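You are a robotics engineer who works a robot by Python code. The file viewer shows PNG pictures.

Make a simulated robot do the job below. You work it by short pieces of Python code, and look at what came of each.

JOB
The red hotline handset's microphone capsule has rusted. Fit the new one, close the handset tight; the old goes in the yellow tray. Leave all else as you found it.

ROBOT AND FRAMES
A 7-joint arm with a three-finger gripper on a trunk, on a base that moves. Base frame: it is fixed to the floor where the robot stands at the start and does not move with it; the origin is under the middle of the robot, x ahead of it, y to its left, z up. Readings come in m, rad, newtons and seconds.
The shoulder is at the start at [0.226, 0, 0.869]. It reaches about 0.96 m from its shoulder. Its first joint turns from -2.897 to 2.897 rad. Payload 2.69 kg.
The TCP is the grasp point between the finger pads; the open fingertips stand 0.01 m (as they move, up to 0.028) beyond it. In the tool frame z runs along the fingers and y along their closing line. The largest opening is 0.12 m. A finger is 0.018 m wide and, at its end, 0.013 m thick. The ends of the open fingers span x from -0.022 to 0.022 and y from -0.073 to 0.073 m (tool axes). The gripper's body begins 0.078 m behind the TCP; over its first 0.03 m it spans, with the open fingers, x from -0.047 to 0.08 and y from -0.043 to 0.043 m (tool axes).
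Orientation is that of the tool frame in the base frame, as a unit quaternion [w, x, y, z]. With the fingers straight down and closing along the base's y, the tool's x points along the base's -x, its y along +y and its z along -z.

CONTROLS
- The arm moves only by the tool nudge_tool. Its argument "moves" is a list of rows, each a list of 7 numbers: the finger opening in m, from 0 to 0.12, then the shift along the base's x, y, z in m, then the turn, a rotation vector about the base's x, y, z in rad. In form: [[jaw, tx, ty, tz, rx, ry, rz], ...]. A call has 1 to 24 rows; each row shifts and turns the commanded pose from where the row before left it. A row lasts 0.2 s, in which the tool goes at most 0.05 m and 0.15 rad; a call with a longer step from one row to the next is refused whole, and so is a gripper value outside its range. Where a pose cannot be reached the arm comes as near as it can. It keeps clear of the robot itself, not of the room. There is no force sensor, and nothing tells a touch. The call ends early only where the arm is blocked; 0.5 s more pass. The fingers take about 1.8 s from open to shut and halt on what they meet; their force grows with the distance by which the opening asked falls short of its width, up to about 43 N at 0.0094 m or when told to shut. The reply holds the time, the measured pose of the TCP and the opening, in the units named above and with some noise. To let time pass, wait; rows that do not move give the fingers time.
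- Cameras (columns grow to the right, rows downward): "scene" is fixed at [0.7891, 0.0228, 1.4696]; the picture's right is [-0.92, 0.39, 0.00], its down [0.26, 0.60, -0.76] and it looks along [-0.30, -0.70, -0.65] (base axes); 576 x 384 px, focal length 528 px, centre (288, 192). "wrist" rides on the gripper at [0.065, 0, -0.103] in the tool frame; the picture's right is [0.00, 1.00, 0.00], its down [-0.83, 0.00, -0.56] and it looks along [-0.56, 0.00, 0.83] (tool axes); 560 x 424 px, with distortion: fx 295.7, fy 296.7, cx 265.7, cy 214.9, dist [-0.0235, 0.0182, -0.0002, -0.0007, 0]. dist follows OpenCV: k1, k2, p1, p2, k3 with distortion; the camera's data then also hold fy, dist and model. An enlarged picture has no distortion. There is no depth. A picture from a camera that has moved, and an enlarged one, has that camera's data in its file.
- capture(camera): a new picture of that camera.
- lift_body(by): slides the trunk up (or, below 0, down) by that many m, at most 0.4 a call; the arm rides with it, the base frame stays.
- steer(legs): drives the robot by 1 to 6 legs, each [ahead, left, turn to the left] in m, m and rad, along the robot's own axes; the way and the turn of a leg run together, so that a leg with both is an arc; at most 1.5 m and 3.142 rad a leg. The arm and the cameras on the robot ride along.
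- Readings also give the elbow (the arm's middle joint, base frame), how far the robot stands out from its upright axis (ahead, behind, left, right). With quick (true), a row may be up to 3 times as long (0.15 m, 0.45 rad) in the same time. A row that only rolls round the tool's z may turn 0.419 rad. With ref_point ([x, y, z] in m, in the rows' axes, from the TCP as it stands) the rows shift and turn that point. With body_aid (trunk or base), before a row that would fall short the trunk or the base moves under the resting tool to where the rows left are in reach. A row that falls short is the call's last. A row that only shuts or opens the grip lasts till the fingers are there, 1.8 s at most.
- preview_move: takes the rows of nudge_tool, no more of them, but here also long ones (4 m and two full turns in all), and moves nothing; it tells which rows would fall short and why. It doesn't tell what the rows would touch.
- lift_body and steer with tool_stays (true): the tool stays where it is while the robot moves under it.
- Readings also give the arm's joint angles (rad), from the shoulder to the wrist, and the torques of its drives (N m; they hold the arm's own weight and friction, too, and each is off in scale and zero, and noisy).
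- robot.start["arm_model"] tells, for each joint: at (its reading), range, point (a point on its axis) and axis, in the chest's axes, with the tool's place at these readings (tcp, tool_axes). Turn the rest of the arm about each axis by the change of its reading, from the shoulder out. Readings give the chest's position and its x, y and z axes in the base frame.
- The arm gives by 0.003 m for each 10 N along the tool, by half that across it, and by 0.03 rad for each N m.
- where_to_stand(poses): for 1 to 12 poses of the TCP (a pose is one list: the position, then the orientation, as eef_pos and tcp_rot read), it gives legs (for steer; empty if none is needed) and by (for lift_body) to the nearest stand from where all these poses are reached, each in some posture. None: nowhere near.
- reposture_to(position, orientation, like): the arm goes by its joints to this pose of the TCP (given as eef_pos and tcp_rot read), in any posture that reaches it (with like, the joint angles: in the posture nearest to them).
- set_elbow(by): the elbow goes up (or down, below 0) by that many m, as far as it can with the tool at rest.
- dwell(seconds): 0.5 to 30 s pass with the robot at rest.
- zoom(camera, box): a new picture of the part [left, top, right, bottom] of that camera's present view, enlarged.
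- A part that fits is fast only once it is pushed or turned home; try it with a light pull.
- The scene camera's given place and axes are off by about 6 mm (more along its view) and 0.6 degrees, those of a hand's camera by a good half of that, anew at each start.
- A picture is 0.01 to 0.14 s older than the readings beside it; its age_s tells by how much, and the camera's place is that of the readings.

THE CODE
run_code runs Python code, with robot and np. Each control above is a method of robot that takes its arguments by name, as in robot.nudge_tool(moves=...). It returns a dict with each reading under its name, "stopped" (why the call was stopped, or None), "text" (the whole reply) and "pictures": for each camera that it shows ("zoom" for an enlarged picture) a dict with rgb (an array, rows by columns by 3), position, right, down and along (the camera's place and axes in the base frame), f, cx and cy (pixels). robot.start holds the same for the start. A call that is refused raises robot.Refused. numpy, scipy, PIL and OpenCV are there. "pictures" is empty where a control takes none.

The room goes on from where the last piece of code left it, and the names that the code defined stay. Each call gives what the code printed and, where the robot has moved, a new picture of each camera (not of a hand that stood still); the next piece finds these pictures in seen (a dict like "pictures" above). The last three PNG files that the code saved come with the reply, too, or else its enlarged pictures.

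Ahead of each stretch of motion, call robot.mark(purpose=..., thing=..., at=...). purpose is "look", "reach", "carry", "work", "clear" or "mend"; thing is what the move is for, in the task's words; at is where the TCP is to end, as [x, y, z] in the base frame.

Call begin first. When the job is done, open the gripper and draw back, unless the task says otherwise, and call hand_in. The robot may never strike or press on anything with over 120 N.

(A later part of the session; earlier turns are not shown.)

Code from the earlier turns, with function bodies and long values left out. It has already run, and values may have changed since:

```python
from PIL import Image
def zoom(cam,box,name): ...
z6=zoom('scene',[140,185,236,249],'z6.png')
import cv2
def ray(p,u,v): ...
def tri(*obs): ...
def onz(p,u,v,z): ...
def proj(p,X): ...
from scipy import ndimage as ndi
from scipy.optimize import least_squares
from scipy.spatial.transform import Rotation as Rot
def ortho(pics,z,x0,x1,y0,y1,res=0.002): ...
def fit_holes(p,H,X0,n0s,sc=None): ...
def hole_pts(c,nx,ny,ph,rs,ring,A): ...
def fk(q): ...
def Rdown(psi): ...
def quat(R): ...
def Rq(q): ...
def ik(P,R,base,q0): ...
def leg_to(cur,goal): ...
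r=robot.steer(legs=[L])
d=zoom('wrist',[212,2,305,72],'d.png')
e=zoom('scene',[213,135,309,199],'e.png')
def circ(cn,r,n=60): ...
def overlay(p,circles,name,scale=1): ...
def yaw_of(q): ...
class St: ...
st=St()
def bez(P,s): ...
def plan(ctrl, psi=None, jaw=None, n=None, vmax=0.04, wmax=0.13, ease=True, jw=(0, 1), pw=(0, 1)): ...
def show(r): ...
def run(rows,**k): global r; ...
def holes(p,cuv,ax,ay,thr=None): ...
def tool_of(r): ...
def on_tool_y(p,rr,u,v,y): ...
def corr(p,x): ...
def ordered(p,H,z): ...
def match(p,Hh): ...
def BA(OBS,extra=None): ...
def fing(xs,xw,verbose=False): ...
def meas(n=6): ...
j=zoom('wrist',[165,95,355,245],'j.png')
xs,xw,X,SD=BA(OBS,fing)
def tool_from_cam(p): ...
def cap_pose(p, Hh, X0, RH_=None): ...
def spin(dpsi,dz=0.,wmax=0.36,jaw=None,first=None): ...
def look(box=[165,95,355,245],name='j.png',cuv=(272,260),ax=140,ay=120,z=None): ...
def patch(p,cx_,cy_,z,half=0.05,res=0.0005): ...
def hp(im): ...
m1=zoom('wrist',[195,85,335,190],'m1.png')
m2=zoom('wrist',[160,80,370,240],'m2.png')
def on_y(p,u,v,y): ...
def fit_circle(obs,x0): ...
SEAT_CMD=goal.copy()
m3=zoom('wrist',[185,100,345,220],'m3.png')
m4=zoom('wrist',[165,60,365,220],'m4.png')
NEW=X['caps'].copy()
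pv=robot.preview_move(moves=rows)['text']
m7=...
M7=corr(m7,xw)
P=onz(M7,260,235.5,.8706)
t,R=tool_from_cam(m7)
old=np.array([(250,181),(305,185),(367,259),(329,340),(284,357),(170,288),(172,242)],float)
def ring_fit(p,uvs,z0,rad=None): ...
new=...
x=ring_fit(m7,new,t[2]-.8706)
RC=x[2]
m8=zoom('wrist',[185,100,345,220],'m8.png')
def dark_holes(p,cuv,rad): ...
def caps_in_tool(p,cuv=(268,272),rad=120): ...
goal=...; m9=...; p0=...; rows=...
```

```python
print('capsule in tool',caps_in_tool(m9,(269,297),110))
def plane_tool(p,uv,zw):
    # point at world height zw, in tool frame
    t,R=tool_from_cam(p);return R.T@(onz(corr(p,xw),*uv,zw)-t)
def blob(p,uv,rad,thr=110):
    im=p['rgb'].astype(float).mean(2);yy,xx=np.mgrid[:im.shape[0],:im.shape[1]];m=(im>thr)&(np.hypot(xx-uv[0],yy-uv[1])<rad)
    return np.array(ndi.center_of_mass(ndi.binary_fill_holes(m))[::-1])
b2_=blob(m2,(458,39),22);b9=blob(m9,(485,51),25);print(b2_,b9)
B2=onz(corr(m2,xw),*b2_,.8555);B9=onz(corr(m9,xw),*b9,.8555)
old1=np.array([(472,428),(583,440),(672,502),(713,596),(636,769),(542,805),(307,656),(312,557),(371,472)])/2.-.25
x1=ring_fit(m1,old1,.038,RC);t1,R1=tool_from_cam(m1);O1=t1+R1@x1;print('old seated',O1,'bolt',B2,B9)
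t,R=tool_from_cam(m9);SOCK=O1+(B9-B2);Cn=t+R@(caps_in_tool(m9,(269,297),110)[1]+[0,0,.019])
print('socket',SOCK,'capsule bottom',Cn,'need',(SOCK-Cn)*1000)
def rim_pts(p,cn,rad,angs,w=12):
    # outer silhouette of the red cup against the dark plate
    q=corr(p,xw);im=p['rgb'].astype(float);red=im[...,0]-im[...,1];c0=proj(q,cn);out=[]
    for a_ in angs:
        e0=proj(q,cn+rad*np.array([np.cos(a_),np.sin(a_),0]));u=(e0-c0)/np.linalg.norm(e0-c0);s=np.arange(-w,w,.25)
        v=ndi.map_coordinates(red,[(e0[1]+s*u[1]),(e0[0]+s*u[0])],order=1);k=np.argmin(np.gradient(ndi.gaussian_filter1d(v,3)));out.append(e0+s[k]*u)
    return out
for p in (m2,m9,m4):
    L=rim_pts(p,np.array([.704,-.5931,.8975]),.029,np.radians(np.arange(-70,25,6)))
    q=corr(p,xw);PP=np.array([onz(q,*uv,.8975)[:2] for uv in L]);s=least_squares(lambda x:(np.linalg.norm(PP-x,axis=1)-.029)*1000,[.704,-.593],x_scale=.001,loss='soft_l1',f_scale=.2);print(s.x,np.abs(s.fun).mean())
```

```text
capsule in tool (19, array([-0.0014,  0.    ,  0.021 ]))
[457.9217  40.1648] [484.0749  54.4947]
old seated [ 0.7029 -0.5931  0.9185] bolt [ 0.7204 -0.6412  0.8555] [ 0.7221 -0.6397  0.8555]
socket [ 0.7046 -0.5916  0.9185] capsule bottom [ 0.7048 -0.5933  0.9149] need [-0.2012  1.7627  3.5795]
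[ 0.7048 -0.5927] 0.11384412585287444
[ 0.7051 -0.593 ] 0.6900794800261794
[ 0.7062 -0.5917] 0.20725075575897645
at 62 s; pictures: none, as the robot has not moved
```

```python
def edges(im):
    g_=np.log(im.astype(float).sum(2)+20);g_=ndi.gaussian_gradient_magnitude(g_,1.5);return g_
def reg(pa,pb,z,x0,x1,y0,y1,mask=None,res=.0001,R_=30):
    A_=edges(ortho([corr(pa,xw)],z,x0,x1,y0,y1,res));m=R_*res
    B_=edges(ortho([corr(pb,xw)],z,x0-m,x1+m,y0-m,y1+m,res))
    cc=cv2.matchTemplate(B_.astype(np.float32),A_.astype(np.float32),cv2.TM_CCOEFF_NORMED);k=np.unravel_index(cc.argmax(),cc.shape)
    return -(np.array(k)-R_)*res*1000,cc.max().round(2)
for nm,pb in (('m9',m9),('m4',m4)):
    print(nm,'bolt',reg(m2,pb,.8555,.713,.728,-.648,-.634),'cup rim',reg(m2,pb,.8985,.727,.738,-.615,-.570),'collar',reg(m2,pb,.908,.7255,.731,-.606,-.580))
ims=[]
for p in (m2,m9):
    im=ortho([corr(p,xw)],.908,.67,.745,-.635,-.55,.00015);im=(255*(im/im[:200].max()).clip(0,1)**.6).astype(np.uint8).copy()
    for rr in (.0242,.022):cv2.circle(im,(int((-.55+.5931)/.00015),int((.745-.704)/.00015)),int(rr/.00015),(255,255,0),1,cv2.LINE_AA)
    ims.append(im)
Image.fromarray(np.hstack(ims)).save('o1.png')
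```

```text
m9 bolt (array([1.8, 1.5]), np.float32(0.98)) cup rim (array([1.6, 1. ]), np.float32(0.78)) collar (array([1.7, 1.1]), np.float32(0.79))
m4 bolt (array([1.9, 1.4]), np.float32(0.98)) cup rim (array([1.3, 2.2]), np.float32(0.58)) collar (array([1.6, 1.1]), np.float32(0.69))
at 62 s; pictures: o1.png
```

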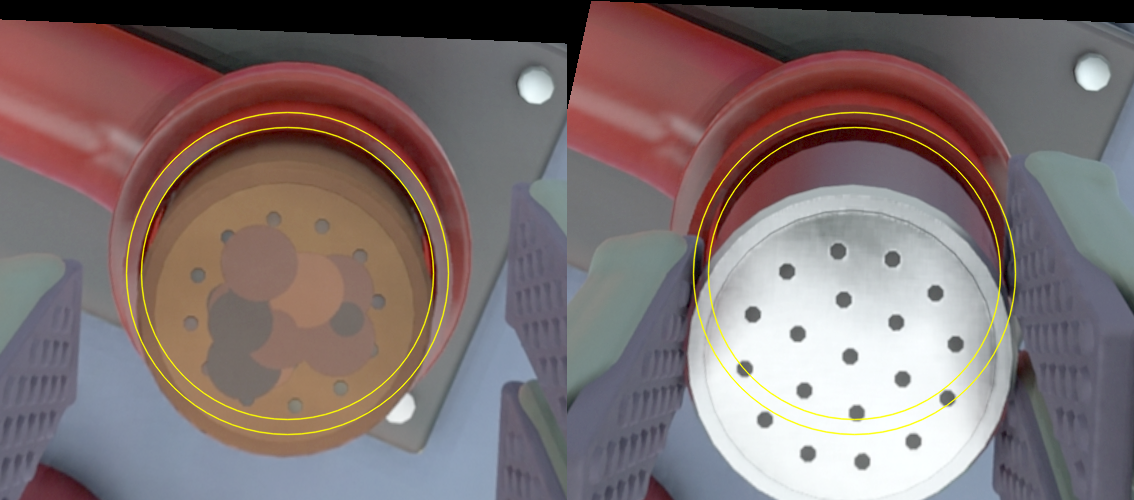

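```python
xy=st.p[:2]+[0.0002,0.0011]
robot.mark(purpose="carry",thing="new microphone capsule: into the mouthpiece socket",at=[xy[0],xy[1],0.938])
run(plan([[xy[0],xy[1],0.951]],n=1)+plan([[xy[0],xy[1],0.9435]],n=2,ease=False))
n1=zoom('wrist',[185,80,345,220],'n1.png');print(caps_in_tool(n1,(269,297),110),tool_from_cam(n1)[0])
```

```text
t 62.5 stopped None pos [0.7042, -0.5906, 0.9426] err mm [-1.   1.2 -0.9] rot err [ 0.002   0.002  -0.0044] grip 0.0408
  q [-0.674, 1.796, 1.281, 2.053, 1.234, 1.716, -1.553] tau [-0.01, 13.54, -9.33, -2.78, -0.01, -0.07, -0.05]
n1.png (420, 560, 3) {'position': array([ 0.7686, -0.5948,  1.045 ]), 'right': array([-0.0427, -0.9991, -0.0016]), 'down': array([-0.8311,  0.0346,  0.5551]), 'along': array([-0.5546,  0.025 , -0.8318]), 'f': 885.8, 'cx': 281.6, 'cy': 404.7, 'age_s': 0.095}
(19, array([-0.0014, -0.    ,  0.0209])) [ 0.7043 -0.5919  0.9424]
at 63 s; pictures: scene, wrist, n1.png
```

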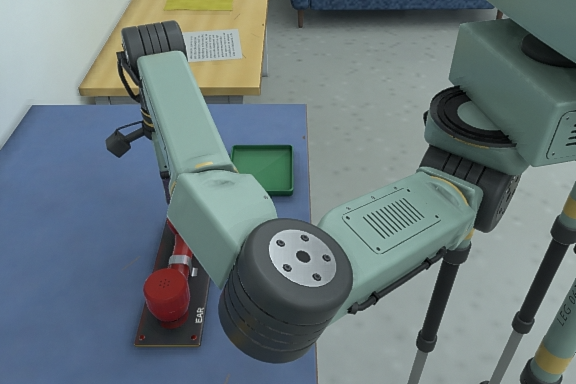

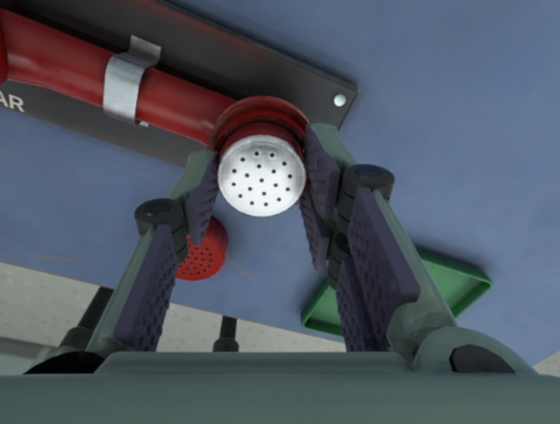

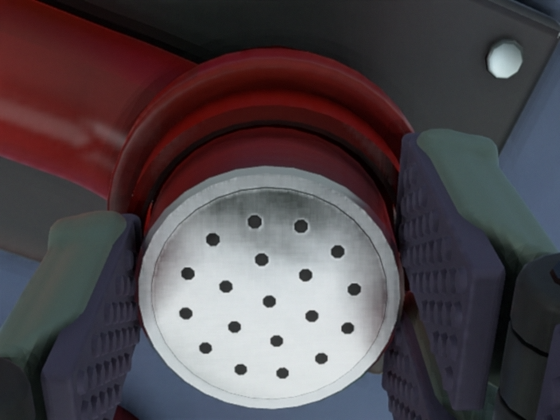

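```python
robot.mark(purpose="work",thing="new microphone capsule: seat it",at=[xy[0],xy[1],0.937])
run(plan([[xy[0],xy[1],0.9368]],n=2,ease=False))
n2=zoom('wrist',[185,80,345,220],'n2.png');print(caps_in_tool(n2,(269,297),110),tool_from_cam(n2)[0])
print('bolt shift vs. seated old',reg(m3,n2,.8555,.713,.724,-.646,-.634))
```

```text
t 63.3 stopped None pos [0.7048, -0.592, 0.9393] err mm [-0.4 -0.2  2.5] rot err [ 0.      0.     -0.0084] grip 0.0408
  q [-0.674, 1.791, 1.288, 2.056, 1.241, 1.71, -1.552] tau [0.51, 12.59, -7.38, -3.06, 0.51, -0.16, -0.03]
n2.png (420, 560, 3) {'position': array([ 0.7696, -0.5928,  1.0417]), 'right': array([-0.0437, -0.999 ,  0.0015]), 'down': array([-0.83  ,  0.0371,  0.5565]), 'along': array([-0.5561,  0.0231, -0.8308]), 'f': 885.8, 'cx': 281.6, 'cy': 404.7, 'age_s': 0.096}
(19, array([-0.0014, -0.    ,  0.0209])) [ 0.7051 -0.5901  0.9392]
bolt shift vs. seated old (array([0.9, 1.1]), np.float32(0.29))
at 63 s; pictures: scene, wrist, n2.png
```

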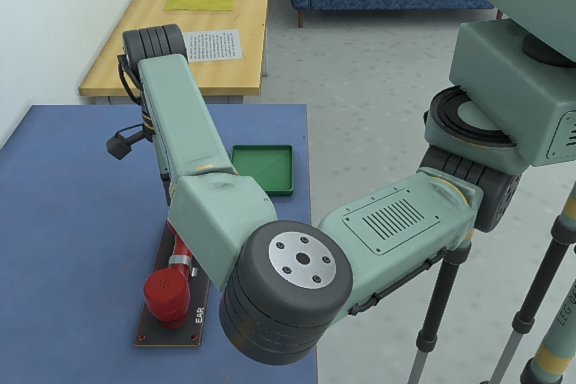

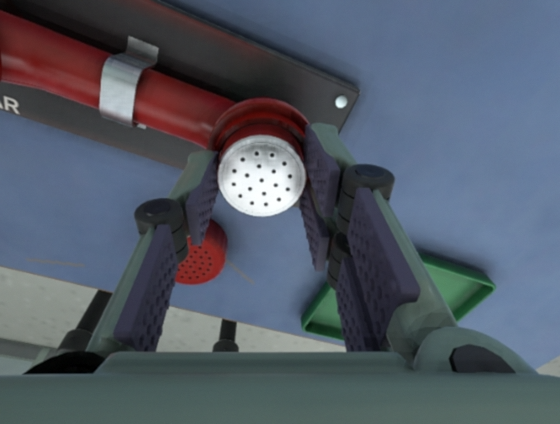

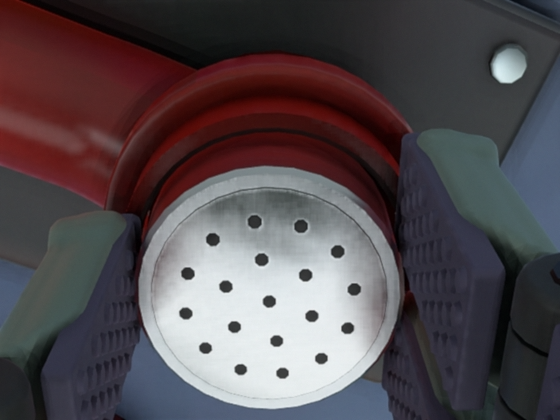

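```python
robot.mark(purpose="clear",thing="new microphone capsule",at=[xy[0],xy[1],0.965])
rows=plan([[xy[0],xy[1],0.9385]],n=1);st.jaw=0.074
rows+=[[0.074,0,0,0,0,0,0]]+plan([[xy[0],xy[1],0.958]],n=1)
run(rows)
n3=zoom('wrist',[185,70,345,210],'n3.png')
goal=np.array([0.6131,-0.5300,0.878])
robot.mark(purpose="reach",thing="mouthpiece cap",at=goal.tolist())
rows=plan([[xy[0],xy[1],0.985],[goal[0],goal[1],1.0],goal+[0,0,.03]],vmax=0.036)+plan([goal],n=3)
run(rows)
p=look(z=.8715)
k10=zoom('scene',[140,185,236,249],'k10.png')
```

```text
t 65.2 stopped None pos [0.7046, -0.5901, 0.9592] err mm [-0.6  1.7  1.2] rot err [ 0.      0.     -0.0084] grip 0.0744
  q [-0.672, 1.819, 1.253, 2.032, 1.204, 1.733, -1.545] tau [0.63, 13.19, -8.75, -3.15, 0.06, -0.05, -0.02]
n3.png (420, 560, 3) {'position': array([ 0.7697, -0.5946,  1.0627]), 'right': array([-0.0439, -0.999 ,  0.0009]), 'down': array([-0.8301,  0.037 ,  0.5565]), 'along': array([-0.556 ,  0.0238, -0.8309]), 'f': 884.7, 'cx': 281.6, 'cy': 434.5, 'age_s': 0.115}
t 67.3 stopped None pos [0.6129, -0.5279, 0.877] err mm [-0.2  2.1 -1. ] rot err [ 0.      0.002  -0.0084] grip 0.0744
  q [-0.874, 1.714, 1.309, 2.456, 1.276, 1.623, -1.724] tau [-0.01, 11.42, -7.9, -2.38, -0.02, -0.07, 0.02]
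tcp(cam) [ 0.6132 -0.5305  0.8771] err mm [ 0.1 -0.5 -0.9] yaw 3.099 holes 37
cap [ 0.6124 -0.5304  0.8711] tilt [-0.0093 -0.013 ] phase 0.2909 rms 0.6 in tool [-0.0008 -0.0001  0.006 ]
k10.png (384, 576, 3) {'position': array([0.7891, 0.0228, 1.4696]), 'right': array([-0.9205,  0.3909,  0.    ]), 'down': array([ 0.256 ,  0.6028, -0.7557]), 'along': array([-0.2954, -0.6956, -0.6549]), 'f': 3165.1, 'cx': 888.0, 'cy': 42.0, 'age_s': 0.102}
at 67 s; pictures: scene, wrist, n3.png, j.png, k10.png
```

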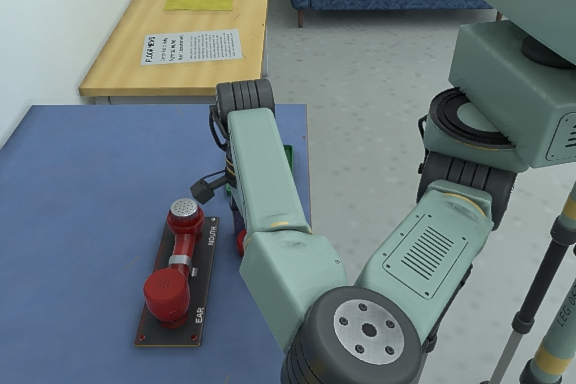

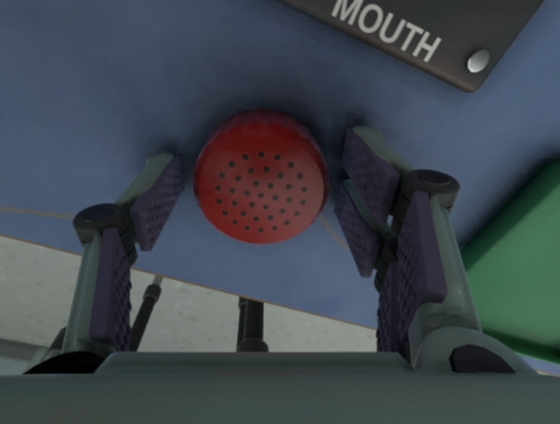

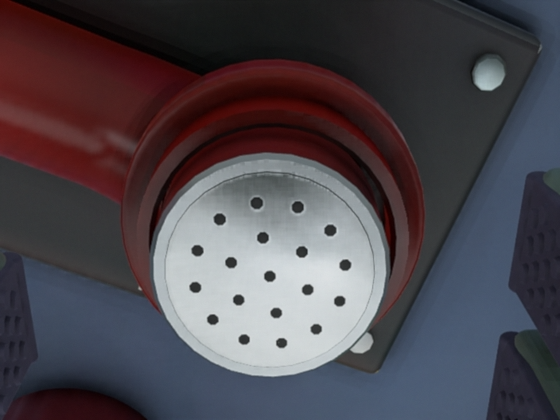

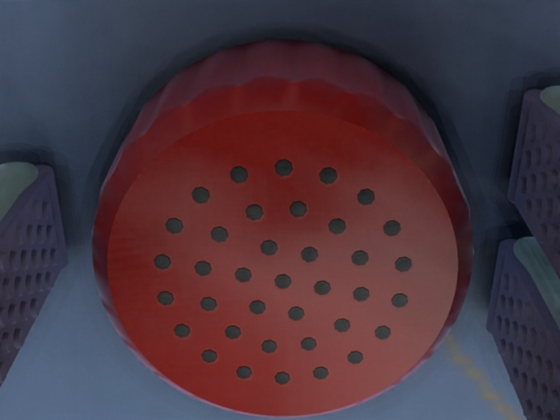

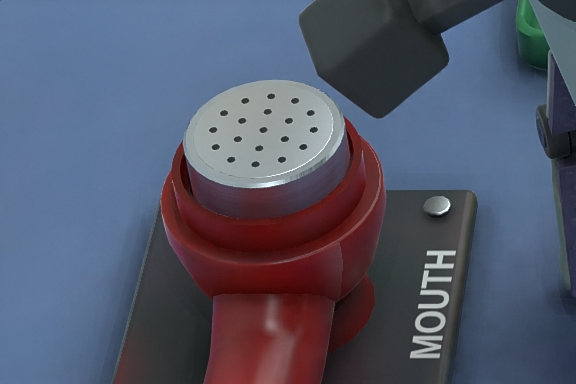

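```python
robot.mark(purpose="reach",thing="mouthpiece cap",at=(st.p+[-.0008,0,.0007]).tolist())
rows=plan([st.p+[-.0008,0,.0007]],jaw=0.066,n=1);st.jaw=0.0;rows+=[[0,0,0,0,0,0,0]]
run(rows);p=look()
if 0.055<r['grip_width']<0.06:
    goal=np.array([0.7045,-0.5932,0.956])
    robot.mark(purpose="carry",thing="mouthpiece cap: onto the handset",at=goal.tolist())
    p0=st.p.copy()
    rows=plan([p0+[0,0,.10],[p0[0]+.01,p0[1]-.007,1.0],[goal[0],goal[1],1.01],goal],psi=4.43,vmax=0.04,wmax=0.145)
    print(np.round(p0+np.cumsum(np.array(rows)[:,1:4],0),3).tolist())
    pv=robot.preview_move(moves=rows)['text'];print(pv)
    if pv.startswith('every'):
        run(rows);p=look(name='j2.png');n4=zoom('wrist',[145,0,385,180],'n4.png')
```

```text
t 68.4 stopped None pos [0.611, -0.528, 0.8786] err mm [-1.3  2.  -0.1] rot err [ 0.      0.     -0.0084] grip 0.0565
  q [-0.874, 1.717, 1.304, 2.457, 1.272, 1.623, -1.728] tau [0.23, 11.67, -7.33, -2.64, 0.05, -0.02, 0.01]
tcp(cam) [ 0.6127 -0.5288  0.8781] err mm [ 0.4  1.2 -0.6] yaw 3.0989 holes 37
cap [ 0.6126 -0.5285  0.8717] tilt [-0.0034  0.001 ] phase 0.2904 rms 0.12 in tool [-0.0001 -0.0003  0.0064]
[[0.612, -0.53, 0.89], [0.613, -0.53, 0.905], [0.614, -0.531, 0.922], [0.616, -0.533, 0.942], [0.622, -0.537, 0.962], [0.634, -0.545, 0.979], [0.65, -0.556, 0.989], [0.668, -0.568, 0.992], [0.684, -0.579, 0.988], [0.697, -0.588, 0.979], [0.703, -0.592, 0.967], [0.704, -0.593, 0.956]]
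every row is in reach
t 71.4 stopped None pos [0.7048, -0.592, 0.9556] err mm [ 0.3  1.2 -0.4] rot err [0.0004 0.0028 0.0014] grip 0.0565
  q [-0.717, 1.986, 1.358, 2.033, 1.105, 1.567, -2.813] tau [0.53, 13.19, -8.47, -4.34, -0.05, -0.04, -0.04]
tcp(cam) [ 0.7039 -0.592   0.9542] err mm [-0.6  1.2 -1.8] yaw -1.8477 holes 37
cap [ 0.7035 -0.592   0.9477] tilt [-0.0001 -0.0076] phase -0.4673 rms 0.09 in tool [-0.0001 -0.0003  0.0064]
n4.png (420, 560, 3) {'position': array([ 0.7217, -0.5304,  1.0569]), 'right': array([ 0.9619, -0.2735, -0.003 ]), 'down': array([-0.2261, -0.8017,  0.5533]), 'along': array([-0.1536, -0.5315, -0.833 ]), 'f': 684.9, 'cx': 281.0, 'cy': 500.1, 'age_s': 0.092}
at 71 s; pictures: scene, wrist, j.png, j2.png, n4.png
```

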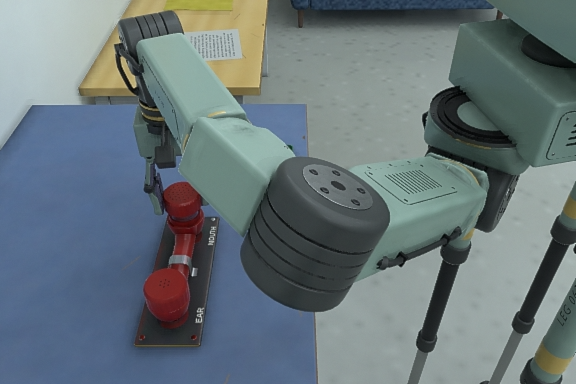

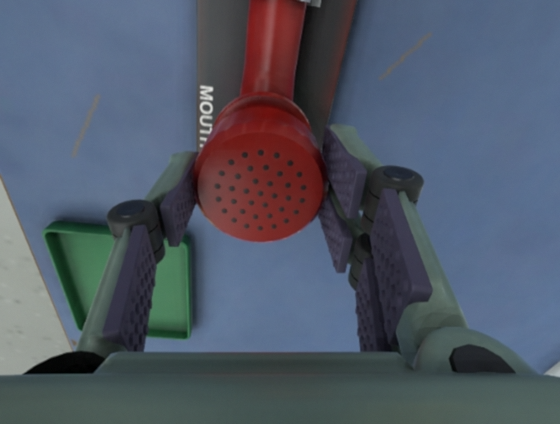

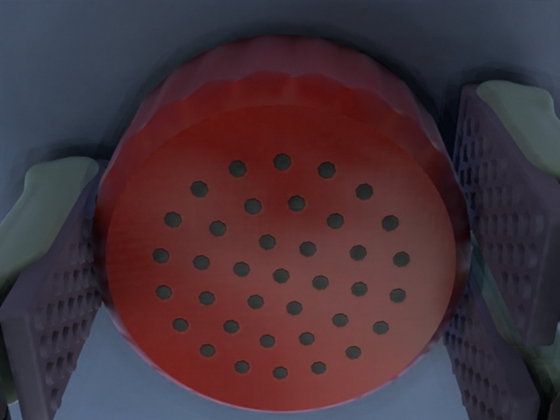

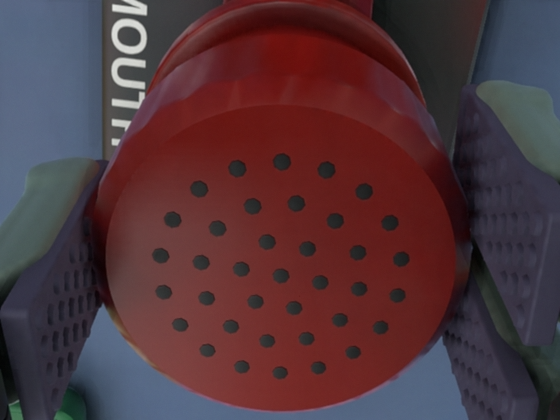

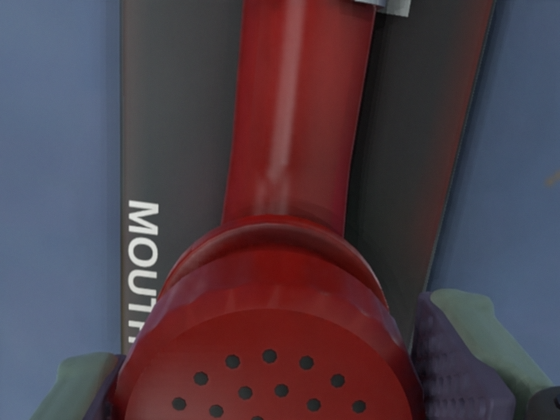

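```python
k11=zoom('scene',[140,170,236,234],'k11.png');K11=corr(k11,xs)
Hk=holes(k11,(255,140),90,60);print(len(Hk));ck=Hk[np.argmin(np.linalg.norm(Hk-Hk.mean(0),axis=1))];print(ck)
Z6=corr(z6,xs);print('closed cap',onz(Z6,258.4,116.6,.9227))
for z in (.948,.949,.950):print(onz(K11,*ck,z))
L=rim_pts(n4,np.array([.704,-.5925,.8975]),.029,np.radians(np.r_[np.arange(15,45,3),np.arange(105,135,3)]))
q=corr(n4,xw);PP=np.array([onz(q,*uv,.8975)[:2] for uv in L]);s=least_squares(lambda x:(np.linalg.norm(PP-x,axis=1)-.029)*1000,[.704,-.593],x_scale=.001,loss='soft_l1',f_scale=.2);print('cup by wrist',s.x,np.abs(s.fun).mean())
```

```text
k11.png (384, 576, 3) {'position': array([0.7891, 0.0228, 1.4696]), 'right': array([-0.9205,  0.3909,  0.    ]), 'down': array([ 0.256 ,  0.6028, -0.7557]), 'along': array([-0.2954, -0.6956, -0.6549]), 'f': 3165.1, 'cx': 888.0, 'cy': 132.0, 'age_s': 0.092}
37
[245.6883 134.1574]
closed cap [ 0.7045 -0.5932  0.9227]
[ 0.7045 -0.5924  0.948 ]
[ 0.7047 -0.5912  0.949 ]
[ 0.7048 -0.59    0.95  ]
cup by wrist [ 0.7037 -0.5913] 0.3171078445996376
at 71 s; pictures: k11.png
```

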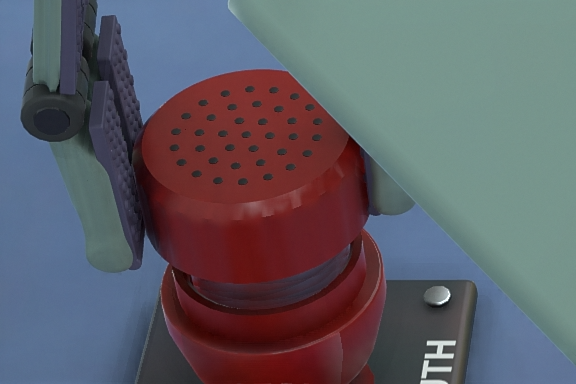

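```python
robot.mark(purpose="carry",thing="mouthpiece cap: onto the thread",at=[0.7045,-0.5932,0.932])
run(plan([[0.7045,-0.5932,0.940]],n=2,ease=False)+plan([[0.7045,-0.5932,0.932]],n=3,ease=False))
p=look()
def scene_cap(name='k.png'):
    k=robot.zoom(camera='scene',box=[140,185,236,249])['pictures']['zoom'];Image.fromarray(k['rgb']).save(name)
    Hk=holes(k,(257,110),88,60)
    if len(Hk)==37:
        ck=Hk[np.argmin(np.linalg.norm(Hk-Hk.mean(0),axis=1))];print('centre hole',ck,'rise mm',round((116.6-ck[1])*0.348,2))
    else:print('holes seen',len(Hk))
    return k
k=scene_cap()
```

```text
t 72.8 stopped None pos [0.7034, -0.5913, 0.936] err mm [-1.1  1.9  4. ] rot err [ 0.008  -0.004  -0.0042] grip 0.0565
  q [-0.709, 1.972, 1.398, 2.056, 1.14, 1.536, -2.824] tau [0.97, 10.8, -7.31, -2.16, -0.33, -0.99, -0.03]
tcp(cam) [ 0.7035 -0.5928  0.9355] err mm [-1.   0.4  3.5] yaw -1.8508 holes 37
cap [ 0.7034 -0.5924  0.9294] tilt [ 0.0028 -0.0026] phase -0.483 rms 0.09 in tool [ 0.0003 -0.0002  0.0062]
centre hole [255.8162 102.0833] rise mm 5.05
at 73 s; pictures: scene, wrist, j.png, k.png
```

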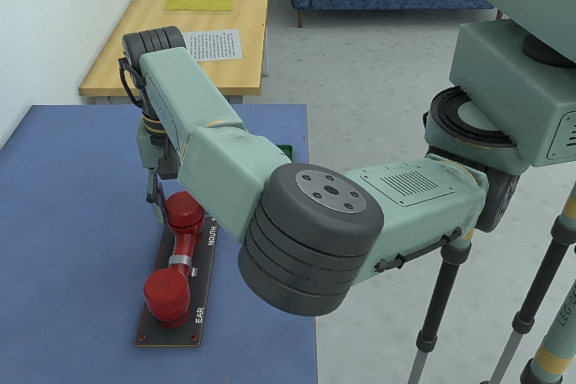

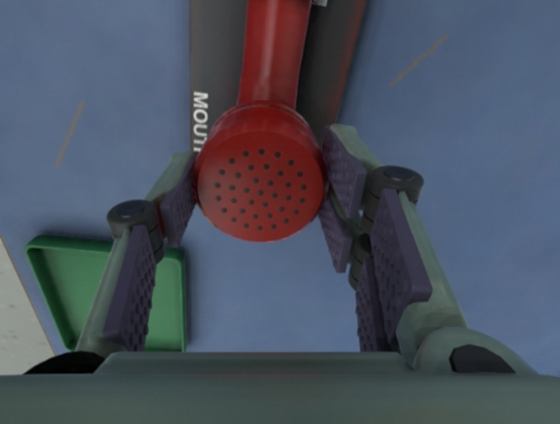

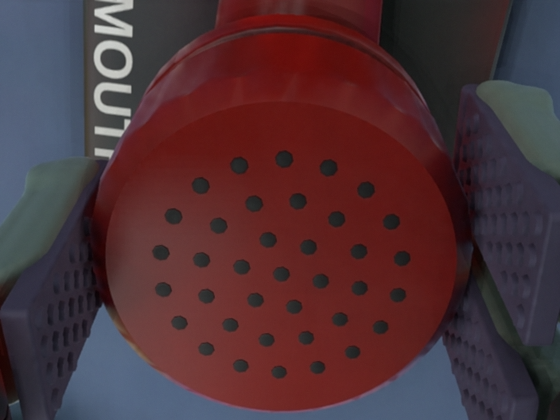

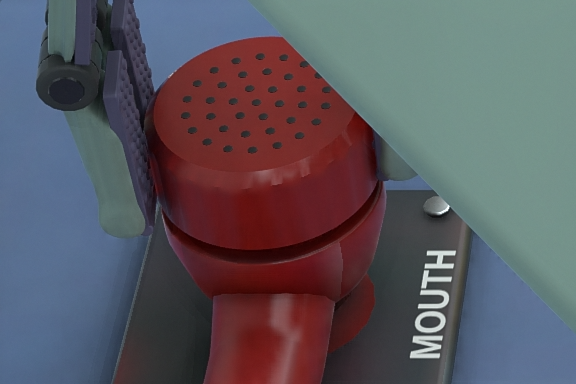

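```python
robot.mark(purpose="work",thing="mouthpiece cap: screw it on",at=[0.7045,-0.5932,0.931])
run(spin(-5.68,-0.001,wmax=0.28))
p=look()
```

```text
t 77.8 stopped None pos [0.7043, -0.593, 0.934] err mm [-0.2  0.2  3. ] rot err [ 0.0007  0.0044 -0.0042] grip 0.0565
  q [-0.66, 1.737, 1.278, 2.061, 1.279, 1.744, 2.78] tau [0.89, 12.42, -7.24, -1.38, -0.07, 0.02, 0.02]
tcp(cam) [ 0.704  -0.5925  0.9339] err mm [-0.5  0.7  2.9] yaw -1.2504 holes 37
cap [ 0.7037 -0.5925  0.9277] tilt [ 0.0049 -0.0037] phase 0.1163 rms 0.08 in tool [ 0.0001 -0.0003  0.0062]
at 78 s; pictures: scene, wrist, j.png
```

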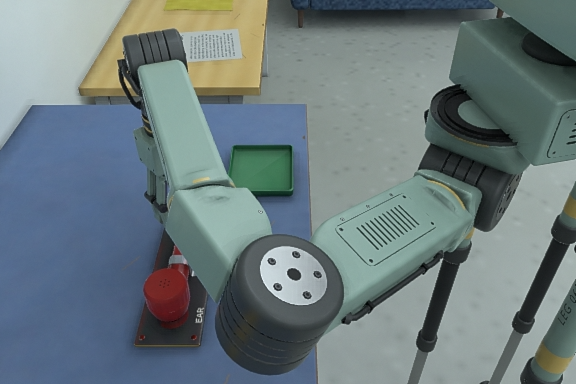

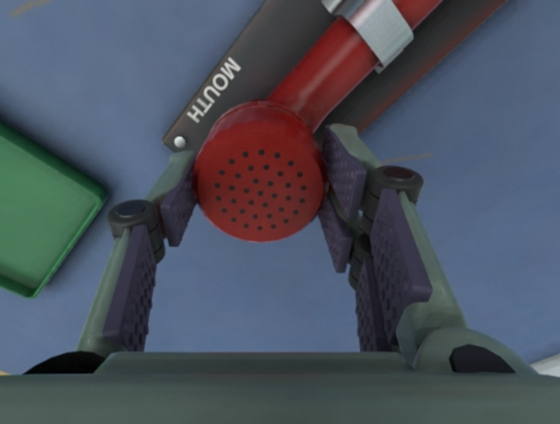

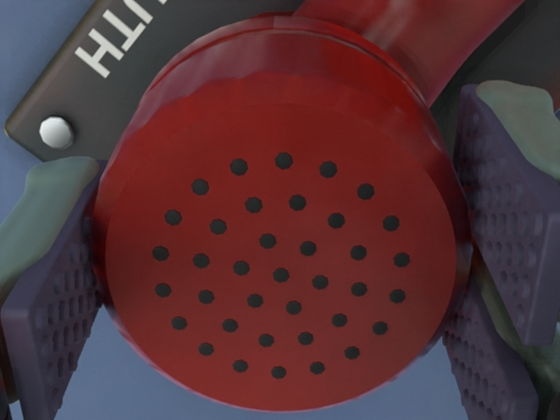

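```python
robot.mark(purpose="work",thing="mouthpiece cap: wind back and screw it further",at=[0.7045,-0.5932,0.931])
rows=[[0.0,0,0,0.002,0,0,0],[0.072,0,0,0,0,0,0]];st.p=st.p+[0,0,.002];st.jaw=0.072
rows+=spin(5.72,0.0,wmax=0.39)
run(rows);p=look();k=scene_cap()
```

```text
t 82.4 stopped None pos [0.7042, -0.5931, 0.9342] err mm [-0.3  0.1  1.2] rot err [ 0.0028 -0.0003  0.0014] grip 0.0717
  q [-0.71, 1.941, 1.381, 2.061, 1.159, 1.557, -2.878] tau [0.19, 13.49, -8.8, -3.37, -0.07, -0.04, -0.06]
tcp(cam) [ 0.7038 -0.5923  0.9343] err mm [-0.7  0.9  1.3] yaw -1.8071 holes 37
cap [ 0.7037 -0.5917  0.9278] tilt [-0.0011 -0.0045] phase 0.1211 rms 0.07 in tool [ 0.0005 -0.0003  0.0065]
holes seen 25
at 82 s; pictures: scene, wrist, j.png, k.png
```

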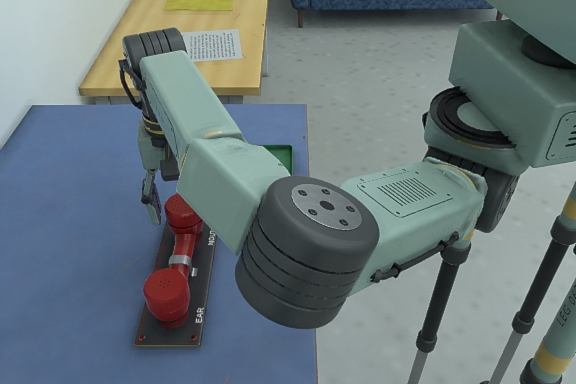

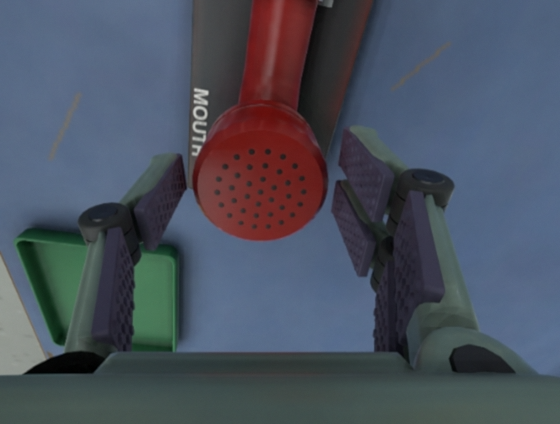

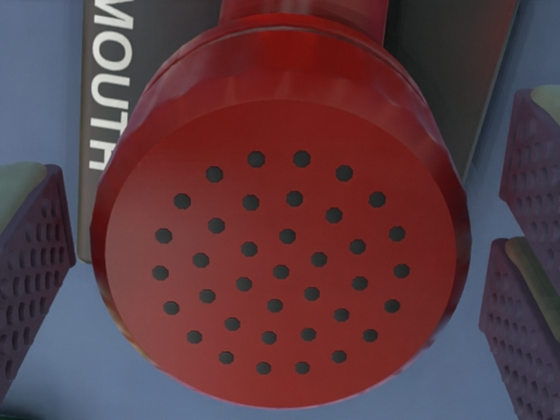

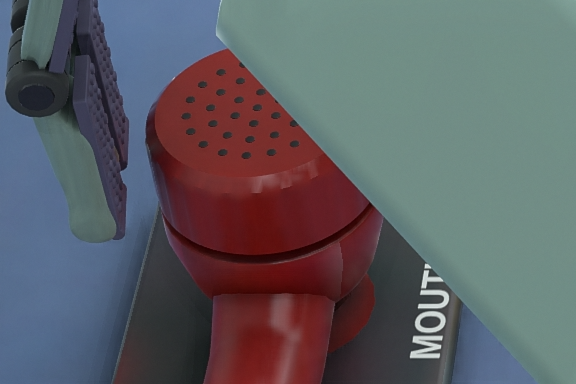

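```python
robot.mark(purpose="work",thing="mouthpiece cap: screw it on",at=[0.7045,-0.5932,0.931])
st.jaw=0.0
run([[0,0,0,0,0,0,0]]+spin(-5.74,-0.002,wmax=0.3))
p=look(name='j2.png')
err=abs(Rot.from_matrix(Rq(r['tcp_rot'])@st.R.T).as_rotvec()[2])
if not r['stopped'] and err<0.03:
    robot.mark(purpose="work",thing="mouthpiece cap: wind back for the last stroke",at=st.p.tolist())
    st.jaw=0.072
    run([[0.072,0,0,0,0,0,0]]+spin(5.70,0.0,wmax=0.39));p=look();k=scene_cap()
    print(holes(k,(257,110),88,60).round(1).tolist())
```

```text
t 88.0 stopped None pos [0.7041, -0.5927, 0.9323] err mm [-0.4  0.5  1.3] rot err [ 0.0016 -0.0012 -0.007 ] grip 0.057
  q [-0.654, 1.728, 1.264, 2.063, 1.283, 1.761, 2.796] tau [1.07, 12.99, -8.4, -1.15, -0.63, 0.19, 0.01]
tcp(cam) [ 0.704  -0.5924  0.9315] err mm [-0.5  0.8  0.5] yaw -1.2725 holes 37
cap [ 0.704  -0.5922  0.9248] tilt [ 0.0052 -0.0027] phase -0.3964 rms 0.1 in tool [0.0001 0.0001 0.0067]
t 92.4 stopped None pos [0.7045, -0.594, 0.9311] err mm [ 0.  -0.8  0.1] rot err [ 0.0012 -0.0016 -0.0042] grip 0.0716
  q [-0.71, 1.962, 1.398, 2.061, 1.148, 1.532, -2.827] tau [-0.43, 13.09, -8.79, -3.65, -0.03, -0.04, 0.0]
tcp(cam) [ 0.7048 -0.5932  0.931 ] err mm [0.3 0.  0. ] yaw -1.8518 holes 37
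cap [ 0.7045 -0.5917  0.9252] tilt [ 0.0011 -0.0033] phase -0.3861 rms 0.06 in tool [ 0.0013 -0.0007  0.0059]
holes seen 33
[[255.7, 67.2], [277.0, 68.4], [231.9, 72.7], [264.3, 81.6], [211.1, 83.2], [240.5, 85.9], [286.4, 85.6], [195.8, 97.1], [220.9, 97.4], [301.0, 96.8], [249.0, 99.2], [272.4, 99.0], [281.0, 112.4], [304.4, 112.2], [187.8, 113.2], [211.0, 112.9], [234.3, 112.8], [257.8, 112.5], [243.1, 126.3], [266.6, 126.1], [295.0, 127.9], [320.4, 128.1], [188.1, 129.3], [213.5, 128.7], [228.2, 140.1], [275.3, 139.7], [305.2, 142.5], [196.9, 143.5], [250.8, 144.2], [284.4, 153.4], [213.3, 154.1], [259.9, 159.3], [235.2, 159.7]]
at 92 s; pictures: scene, wrist, j2.png, j.png, k.png
```

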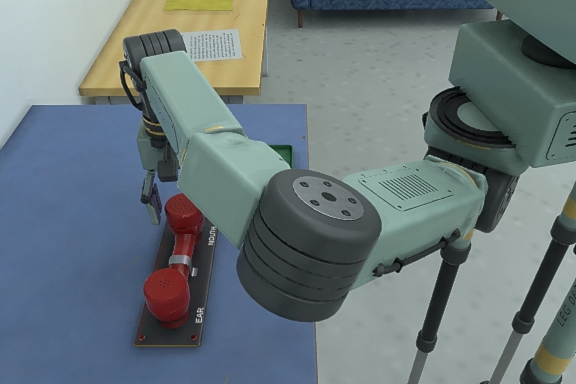

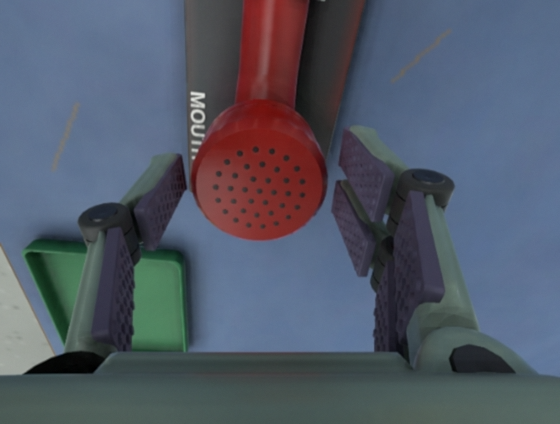

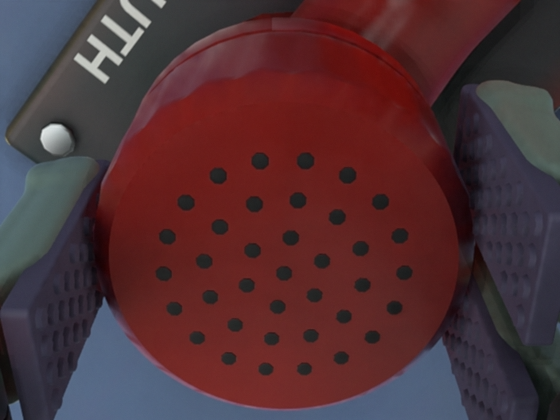

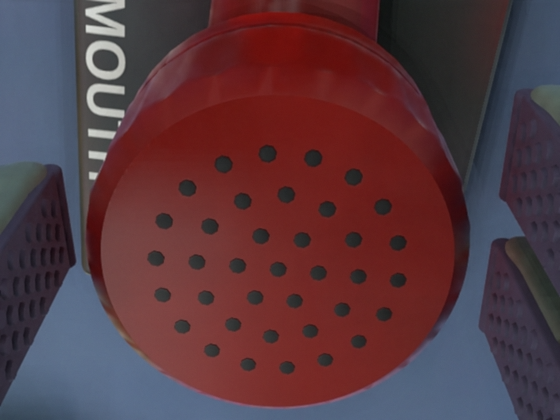

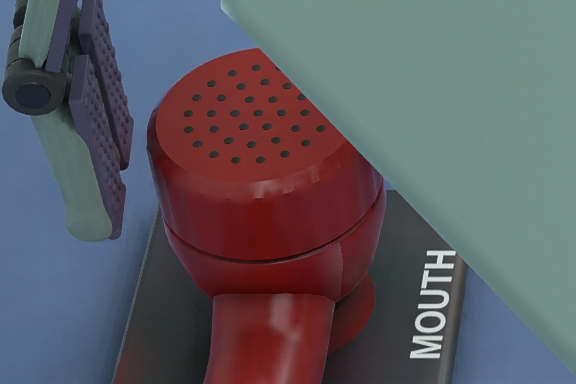

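```python
robot.mark(purpose="work",thing="mouthpiece cap: screw it tight",at=[0.7045,-0.5926,0.930])
rows=plan([st.p+[0,.0006,.0003]],jaw=0.066,n=1);st.jaw=0.0
run(rows+[[0,0,0,0,0,0,0]]+spin(-3.95,-0.0013,wmax=0.3))
p=look();k=scene_cap()
```

```text
t 97.5 stopped None pos [0.7045, -0.5922, 0.9319] err mm [0.  0.4 1.9] rot err [ 0.0015  0.0024 -0.0036] grip 0.0575
  q [-0.667, 1.759, 1.293, 2.063, 1.269, 1.721, 1.056] tau [-0.36, 13.54, -9.46, -2.27, 0.12, -0.14, 0.01]
tcp(cam) [ 0.7048 -0.5926  0.9299] err mm [ 0.3  0.  -0.1] yaw 0.4797 holes 37
cap [ 0.7045 -0.5925  0.9234] tilt [0.0019 0.0074] phase -0.1597 rms 0.18 in tool [0.0002 0.0002 0.0065]
holes seen 1
at 97 s; pictures: scene, wrist, j.png, k.png
```

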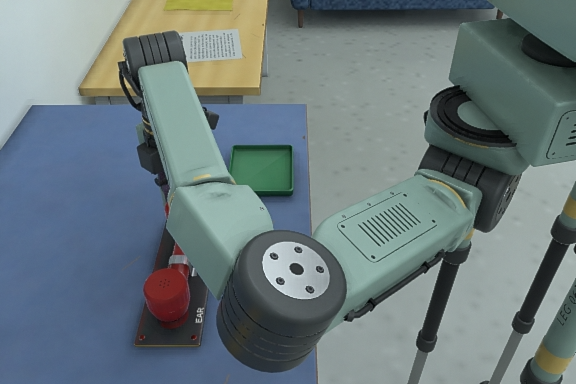

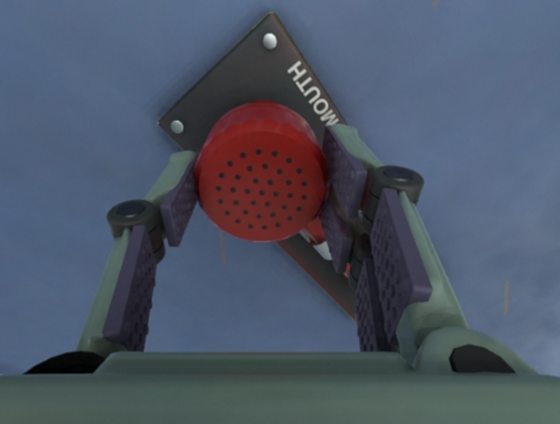

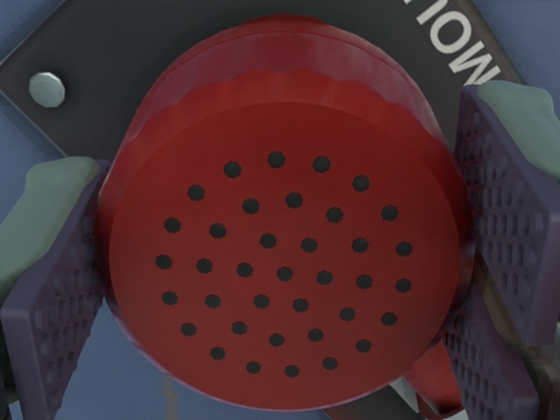

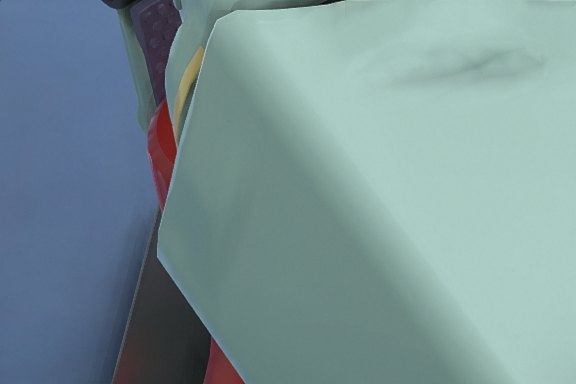

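```python
def phase_now():
    p=robot.zoom(camera='wrist',box=[165,95,355,245])['pictures']['zoom'];Hh=holes(p,(272,260),140,120);t,R=tool_from_cam(p)
    if len(Hh)!=37:return None,p
    return cap_pose(p,Hh,t+R@[0,0,.0065])[2],p
def turn_on(d,n):
    rows=[[0,0,0,0,0,0,d/n]]*n;st.psi+=d;st.R=Rdown(st.psi);return run(rows)
ph=-0.1597
for d_,n_ in [(-0.33,3),(-0.14,2),(-0.14,2),(-0.14,2)]:
    turn_on(d_,n_);ph2,p=phase_now();dph=(ph2-ph+np.pi/6)%(np.pi/3)-np.pi/6;ph=ph2
    print('   asked',d_,'cap turned',round(dph,3),'tau7',r['joint torques'][6])
    if abs(r['joint torques'][6])>0.35 or abs(dph-d_)>0.04 or r['stopped']:break
Image.fromarray(p['rgb']).save('j.png')
```

```text
t 98.4 stopped None pos [0.7044, -0.5923, 0.9318] err mm [-0.1  0.3  1.8] rot err [ 0.0018  0.0021 -0.0058] grip 0.0575
  q [-0.672, 1.78, 1.304, 2.063, 1.257, 1.702, 1.393] tau [0.37, 13.13, -9.01, -2.66, -0.08, 0.25, 0.03]
   asked -0.33 cap turned -0.329 tau7 0.03
t 99.1 stopped None pos [0.7043, -0.5923, 0.9317] err mm [-0.2  0.3  1.7] rot err [ 0.002  0.    -0.   ] grip 0.0575
  q [-0.667, 1.766, 1.295, 2.065, 1.265, 1.717, 1.522] tau [0.35, 13.99, -8.91, -1.79, -0.61, 0.39, 0.05]
   asked -0.14 cap turned -0.138 tau7 0.05
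t 99.9 stopped None pos [0.7042, -0.5924, 0.9317] err mm [-0.3  0.2  1.7] rot err [ 0.0019 -0.0021 -0.0061] grip 0.0575
  q [-0.663, 1.751, 1.285, 2.065, 1.274, 1.733, 1.662] tau [0.3, 14.09, -9.51, -1.96, -0.57, 0.58, 0.02]
   asked -0.14 cap turned -0.143 tau7 0.02
t 100.6 stopped None pos [0.7041, -0.5924, 0.9316] err mm [-0.4  0.2  1.6] rot err [ 0.0017 -0.0023 -0.0008] grip 0.0575
  q [-0.675, 1.791, 1.312, 2.066, 1.253, 1.689, 1.808] tau [0.64, 14.27, -9.8, -1.94, -0.73, 0.45, 0.02]
   asked -0.14 cap turned -0.134 tau7 0.02
at 101 s; pictures: scene, wrist, j.png
```

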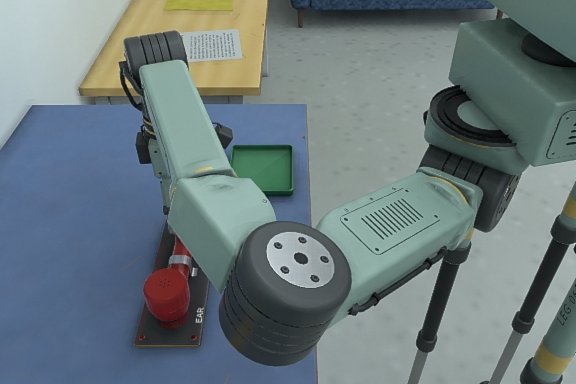

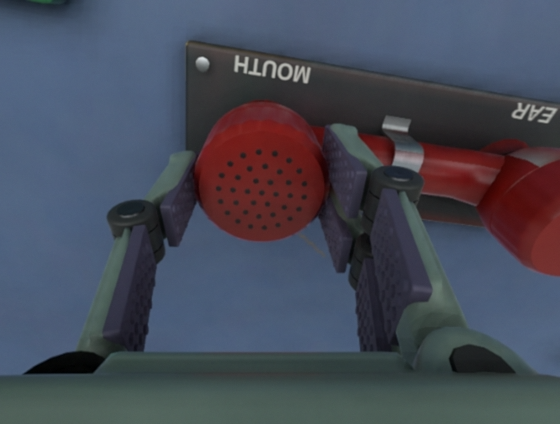

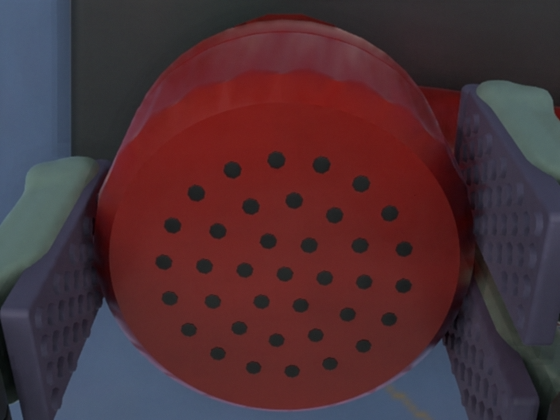

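```python
for d_,n_ in [(-0.16,2)]*6:
    turn_on(d_,n_);ph2,p=phase_now();dph=(ph2-ph+np.pi/6)%(np.pi/3)-np.pi/6;ph=ph2
    print('   asked',d_,'cap turned',round(dph,3),'tau7',r['joint torques'][6])
    if abs(r['joint torques'][6])>0.35 or abs(dph-d_)>0.04 or r['stopped']:break
Image.fromarray(p['rgb']).save('j.png')
```

```text
t 101.3 stopped None pos [0.704, -0.5924, 0.9316] err mm [-0.5  0.2  1.6] rot err [ 0.0031 -0.0048 -0.0032] grip 0.0575
  q [-0.67, 1.772, 1.3, 2.068, 1.265, 1.709, 1.965] tau [0.16, 13.67, -9.96, -1.9, -0.52, 0.54, 0.05]
   asked -0.16 cap turned -0.164 tau7 0.05
t 102.0 stopped None pos [0.7041, -0.5917, 0.9298] err mm [-0.4  0.9 -0.2] rot err [ 0.0013 -0.0025 -0.0029] grip 0.0575
  q [-0.665, 1.754, 1.29, 2.068, 1.276, 1.726, 2.119] tau [-0.45, 14.53, -9.57, -2.97, 0.23, 0.74, 0.02]
   asked -0.16 cap turned -0.161 tau7 0.02
t 102.7 stopped None pos [0.7041, -0.5917, 0.9298] err mm [-0.4  0.9 -0.2] rot err [ 0.0023 -0.0052 -0.0036] grip 0.0575
  q [-0.677, 1.799, 1.307, 2.065, 1.246, 1.688, 2.293] tau [-1.45, 13.85, -9.92, -3.05, 0.32, 0.74, 0.01]
   asked -0.16 cap turned -0.16 tau7 0.01
t 103.5 stopped None pos [0.704, -0.5917, 0.9297] err mm [-0.5  0.9 -0.3] rot err [ 0.     -0.0045 -0.003 ] grip 0.0575
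  q [-0.672, 1.778, 1.295, 2.066, 1.258, 1.707, 2.445] tau [-0.02, 13.91, -10.08, -1.8, -0.49, 0.71, 0.01]
   asked -0.16 cap turned -0.161 tau7 0.01
t 104.2 stopped None pos [0.7039, -0.5916, 0.9297] err mm [-0.6  1.  -0.3] rot err [ 0.0007 -0.0027 -0.0005] grip 0.0575
  q [-0.667, 1.759, 1.285, 2.066, 1.269, 1.726, 2.599] tau [-0.69, 14.95, -9.9, -2.97, 0.53, 0.65, -0.04]
   asked -0.16 cap turned -0.157 tau7 -0.04
t 105.4 stopped None pos [0.7039, -0.5916, 0.9296] err mm [-0.6  1.  -0.4] rot err [ 0.0033 -0.0023  0.0018] grip 0.0575
  q [-0.66, 1.742, 1.276, 2.065, 1.279, 1.745, 2.751] tau [-1.4, 15.75, -11.07, -3.19, 0.28, 0.57, 0.01]
   asked -0.16 cap turned -0.158 tau7 0.01
at 105 s; pictures: scene, wrist, j.png
```

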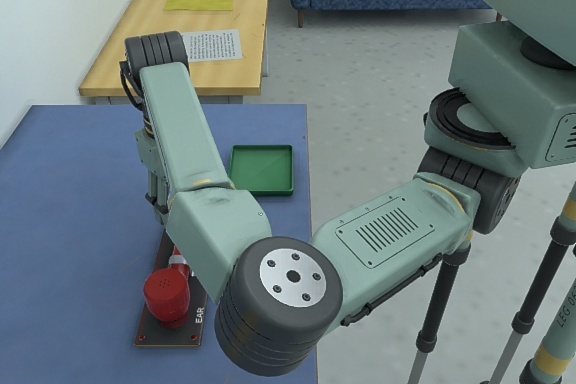

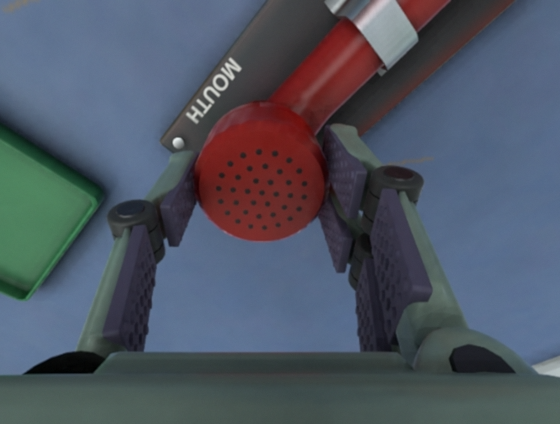

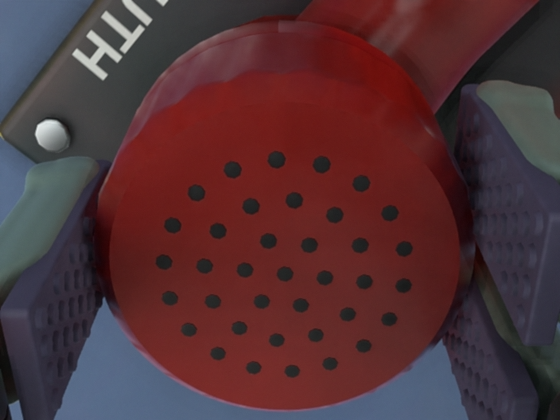

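```python
def enh(im,box,s=3):
    im=cv2.resize(im[box[1]:box[3],box[0]:box[2]],None,fx=s,fy=s,interpolation=cv2.INTER_CUBIC).astype(float);return (255*(im/im.max())**.7).astype(np.uint8)
Image.fromarray(np.vstack([enh(j['rgb'],[110,0,450,140]),enh(p['rgb'],[110,0,450,140])])).save('o1.png')
for nm,pp in (('start',j),('now',p)):
    Hh=holes(pp,(272,260),140,120);t,R=tool_from_cam(pp);print(nm,cap_pose(pp,Hh,t+R@[0,0,.0065]),t)
```

```text
start (array([ 0.7046, -0.593 ,  0.9227]), array([ 0.0043, -0.0011]), np.float64(0.11563691574077038), np.float64(0.051943236598301155)) [ 0.7047 -0.5935  0.9296]
now (array([ 0.7042, -0.593 ,  0.9245]), array([0.0056, 0.0001]), np.float64(0.229562534432685), np.float64(0.1786776530588829)) [ 0.704  -0.5932  0.931 ]
at 105 s; pictures: o1.png
```

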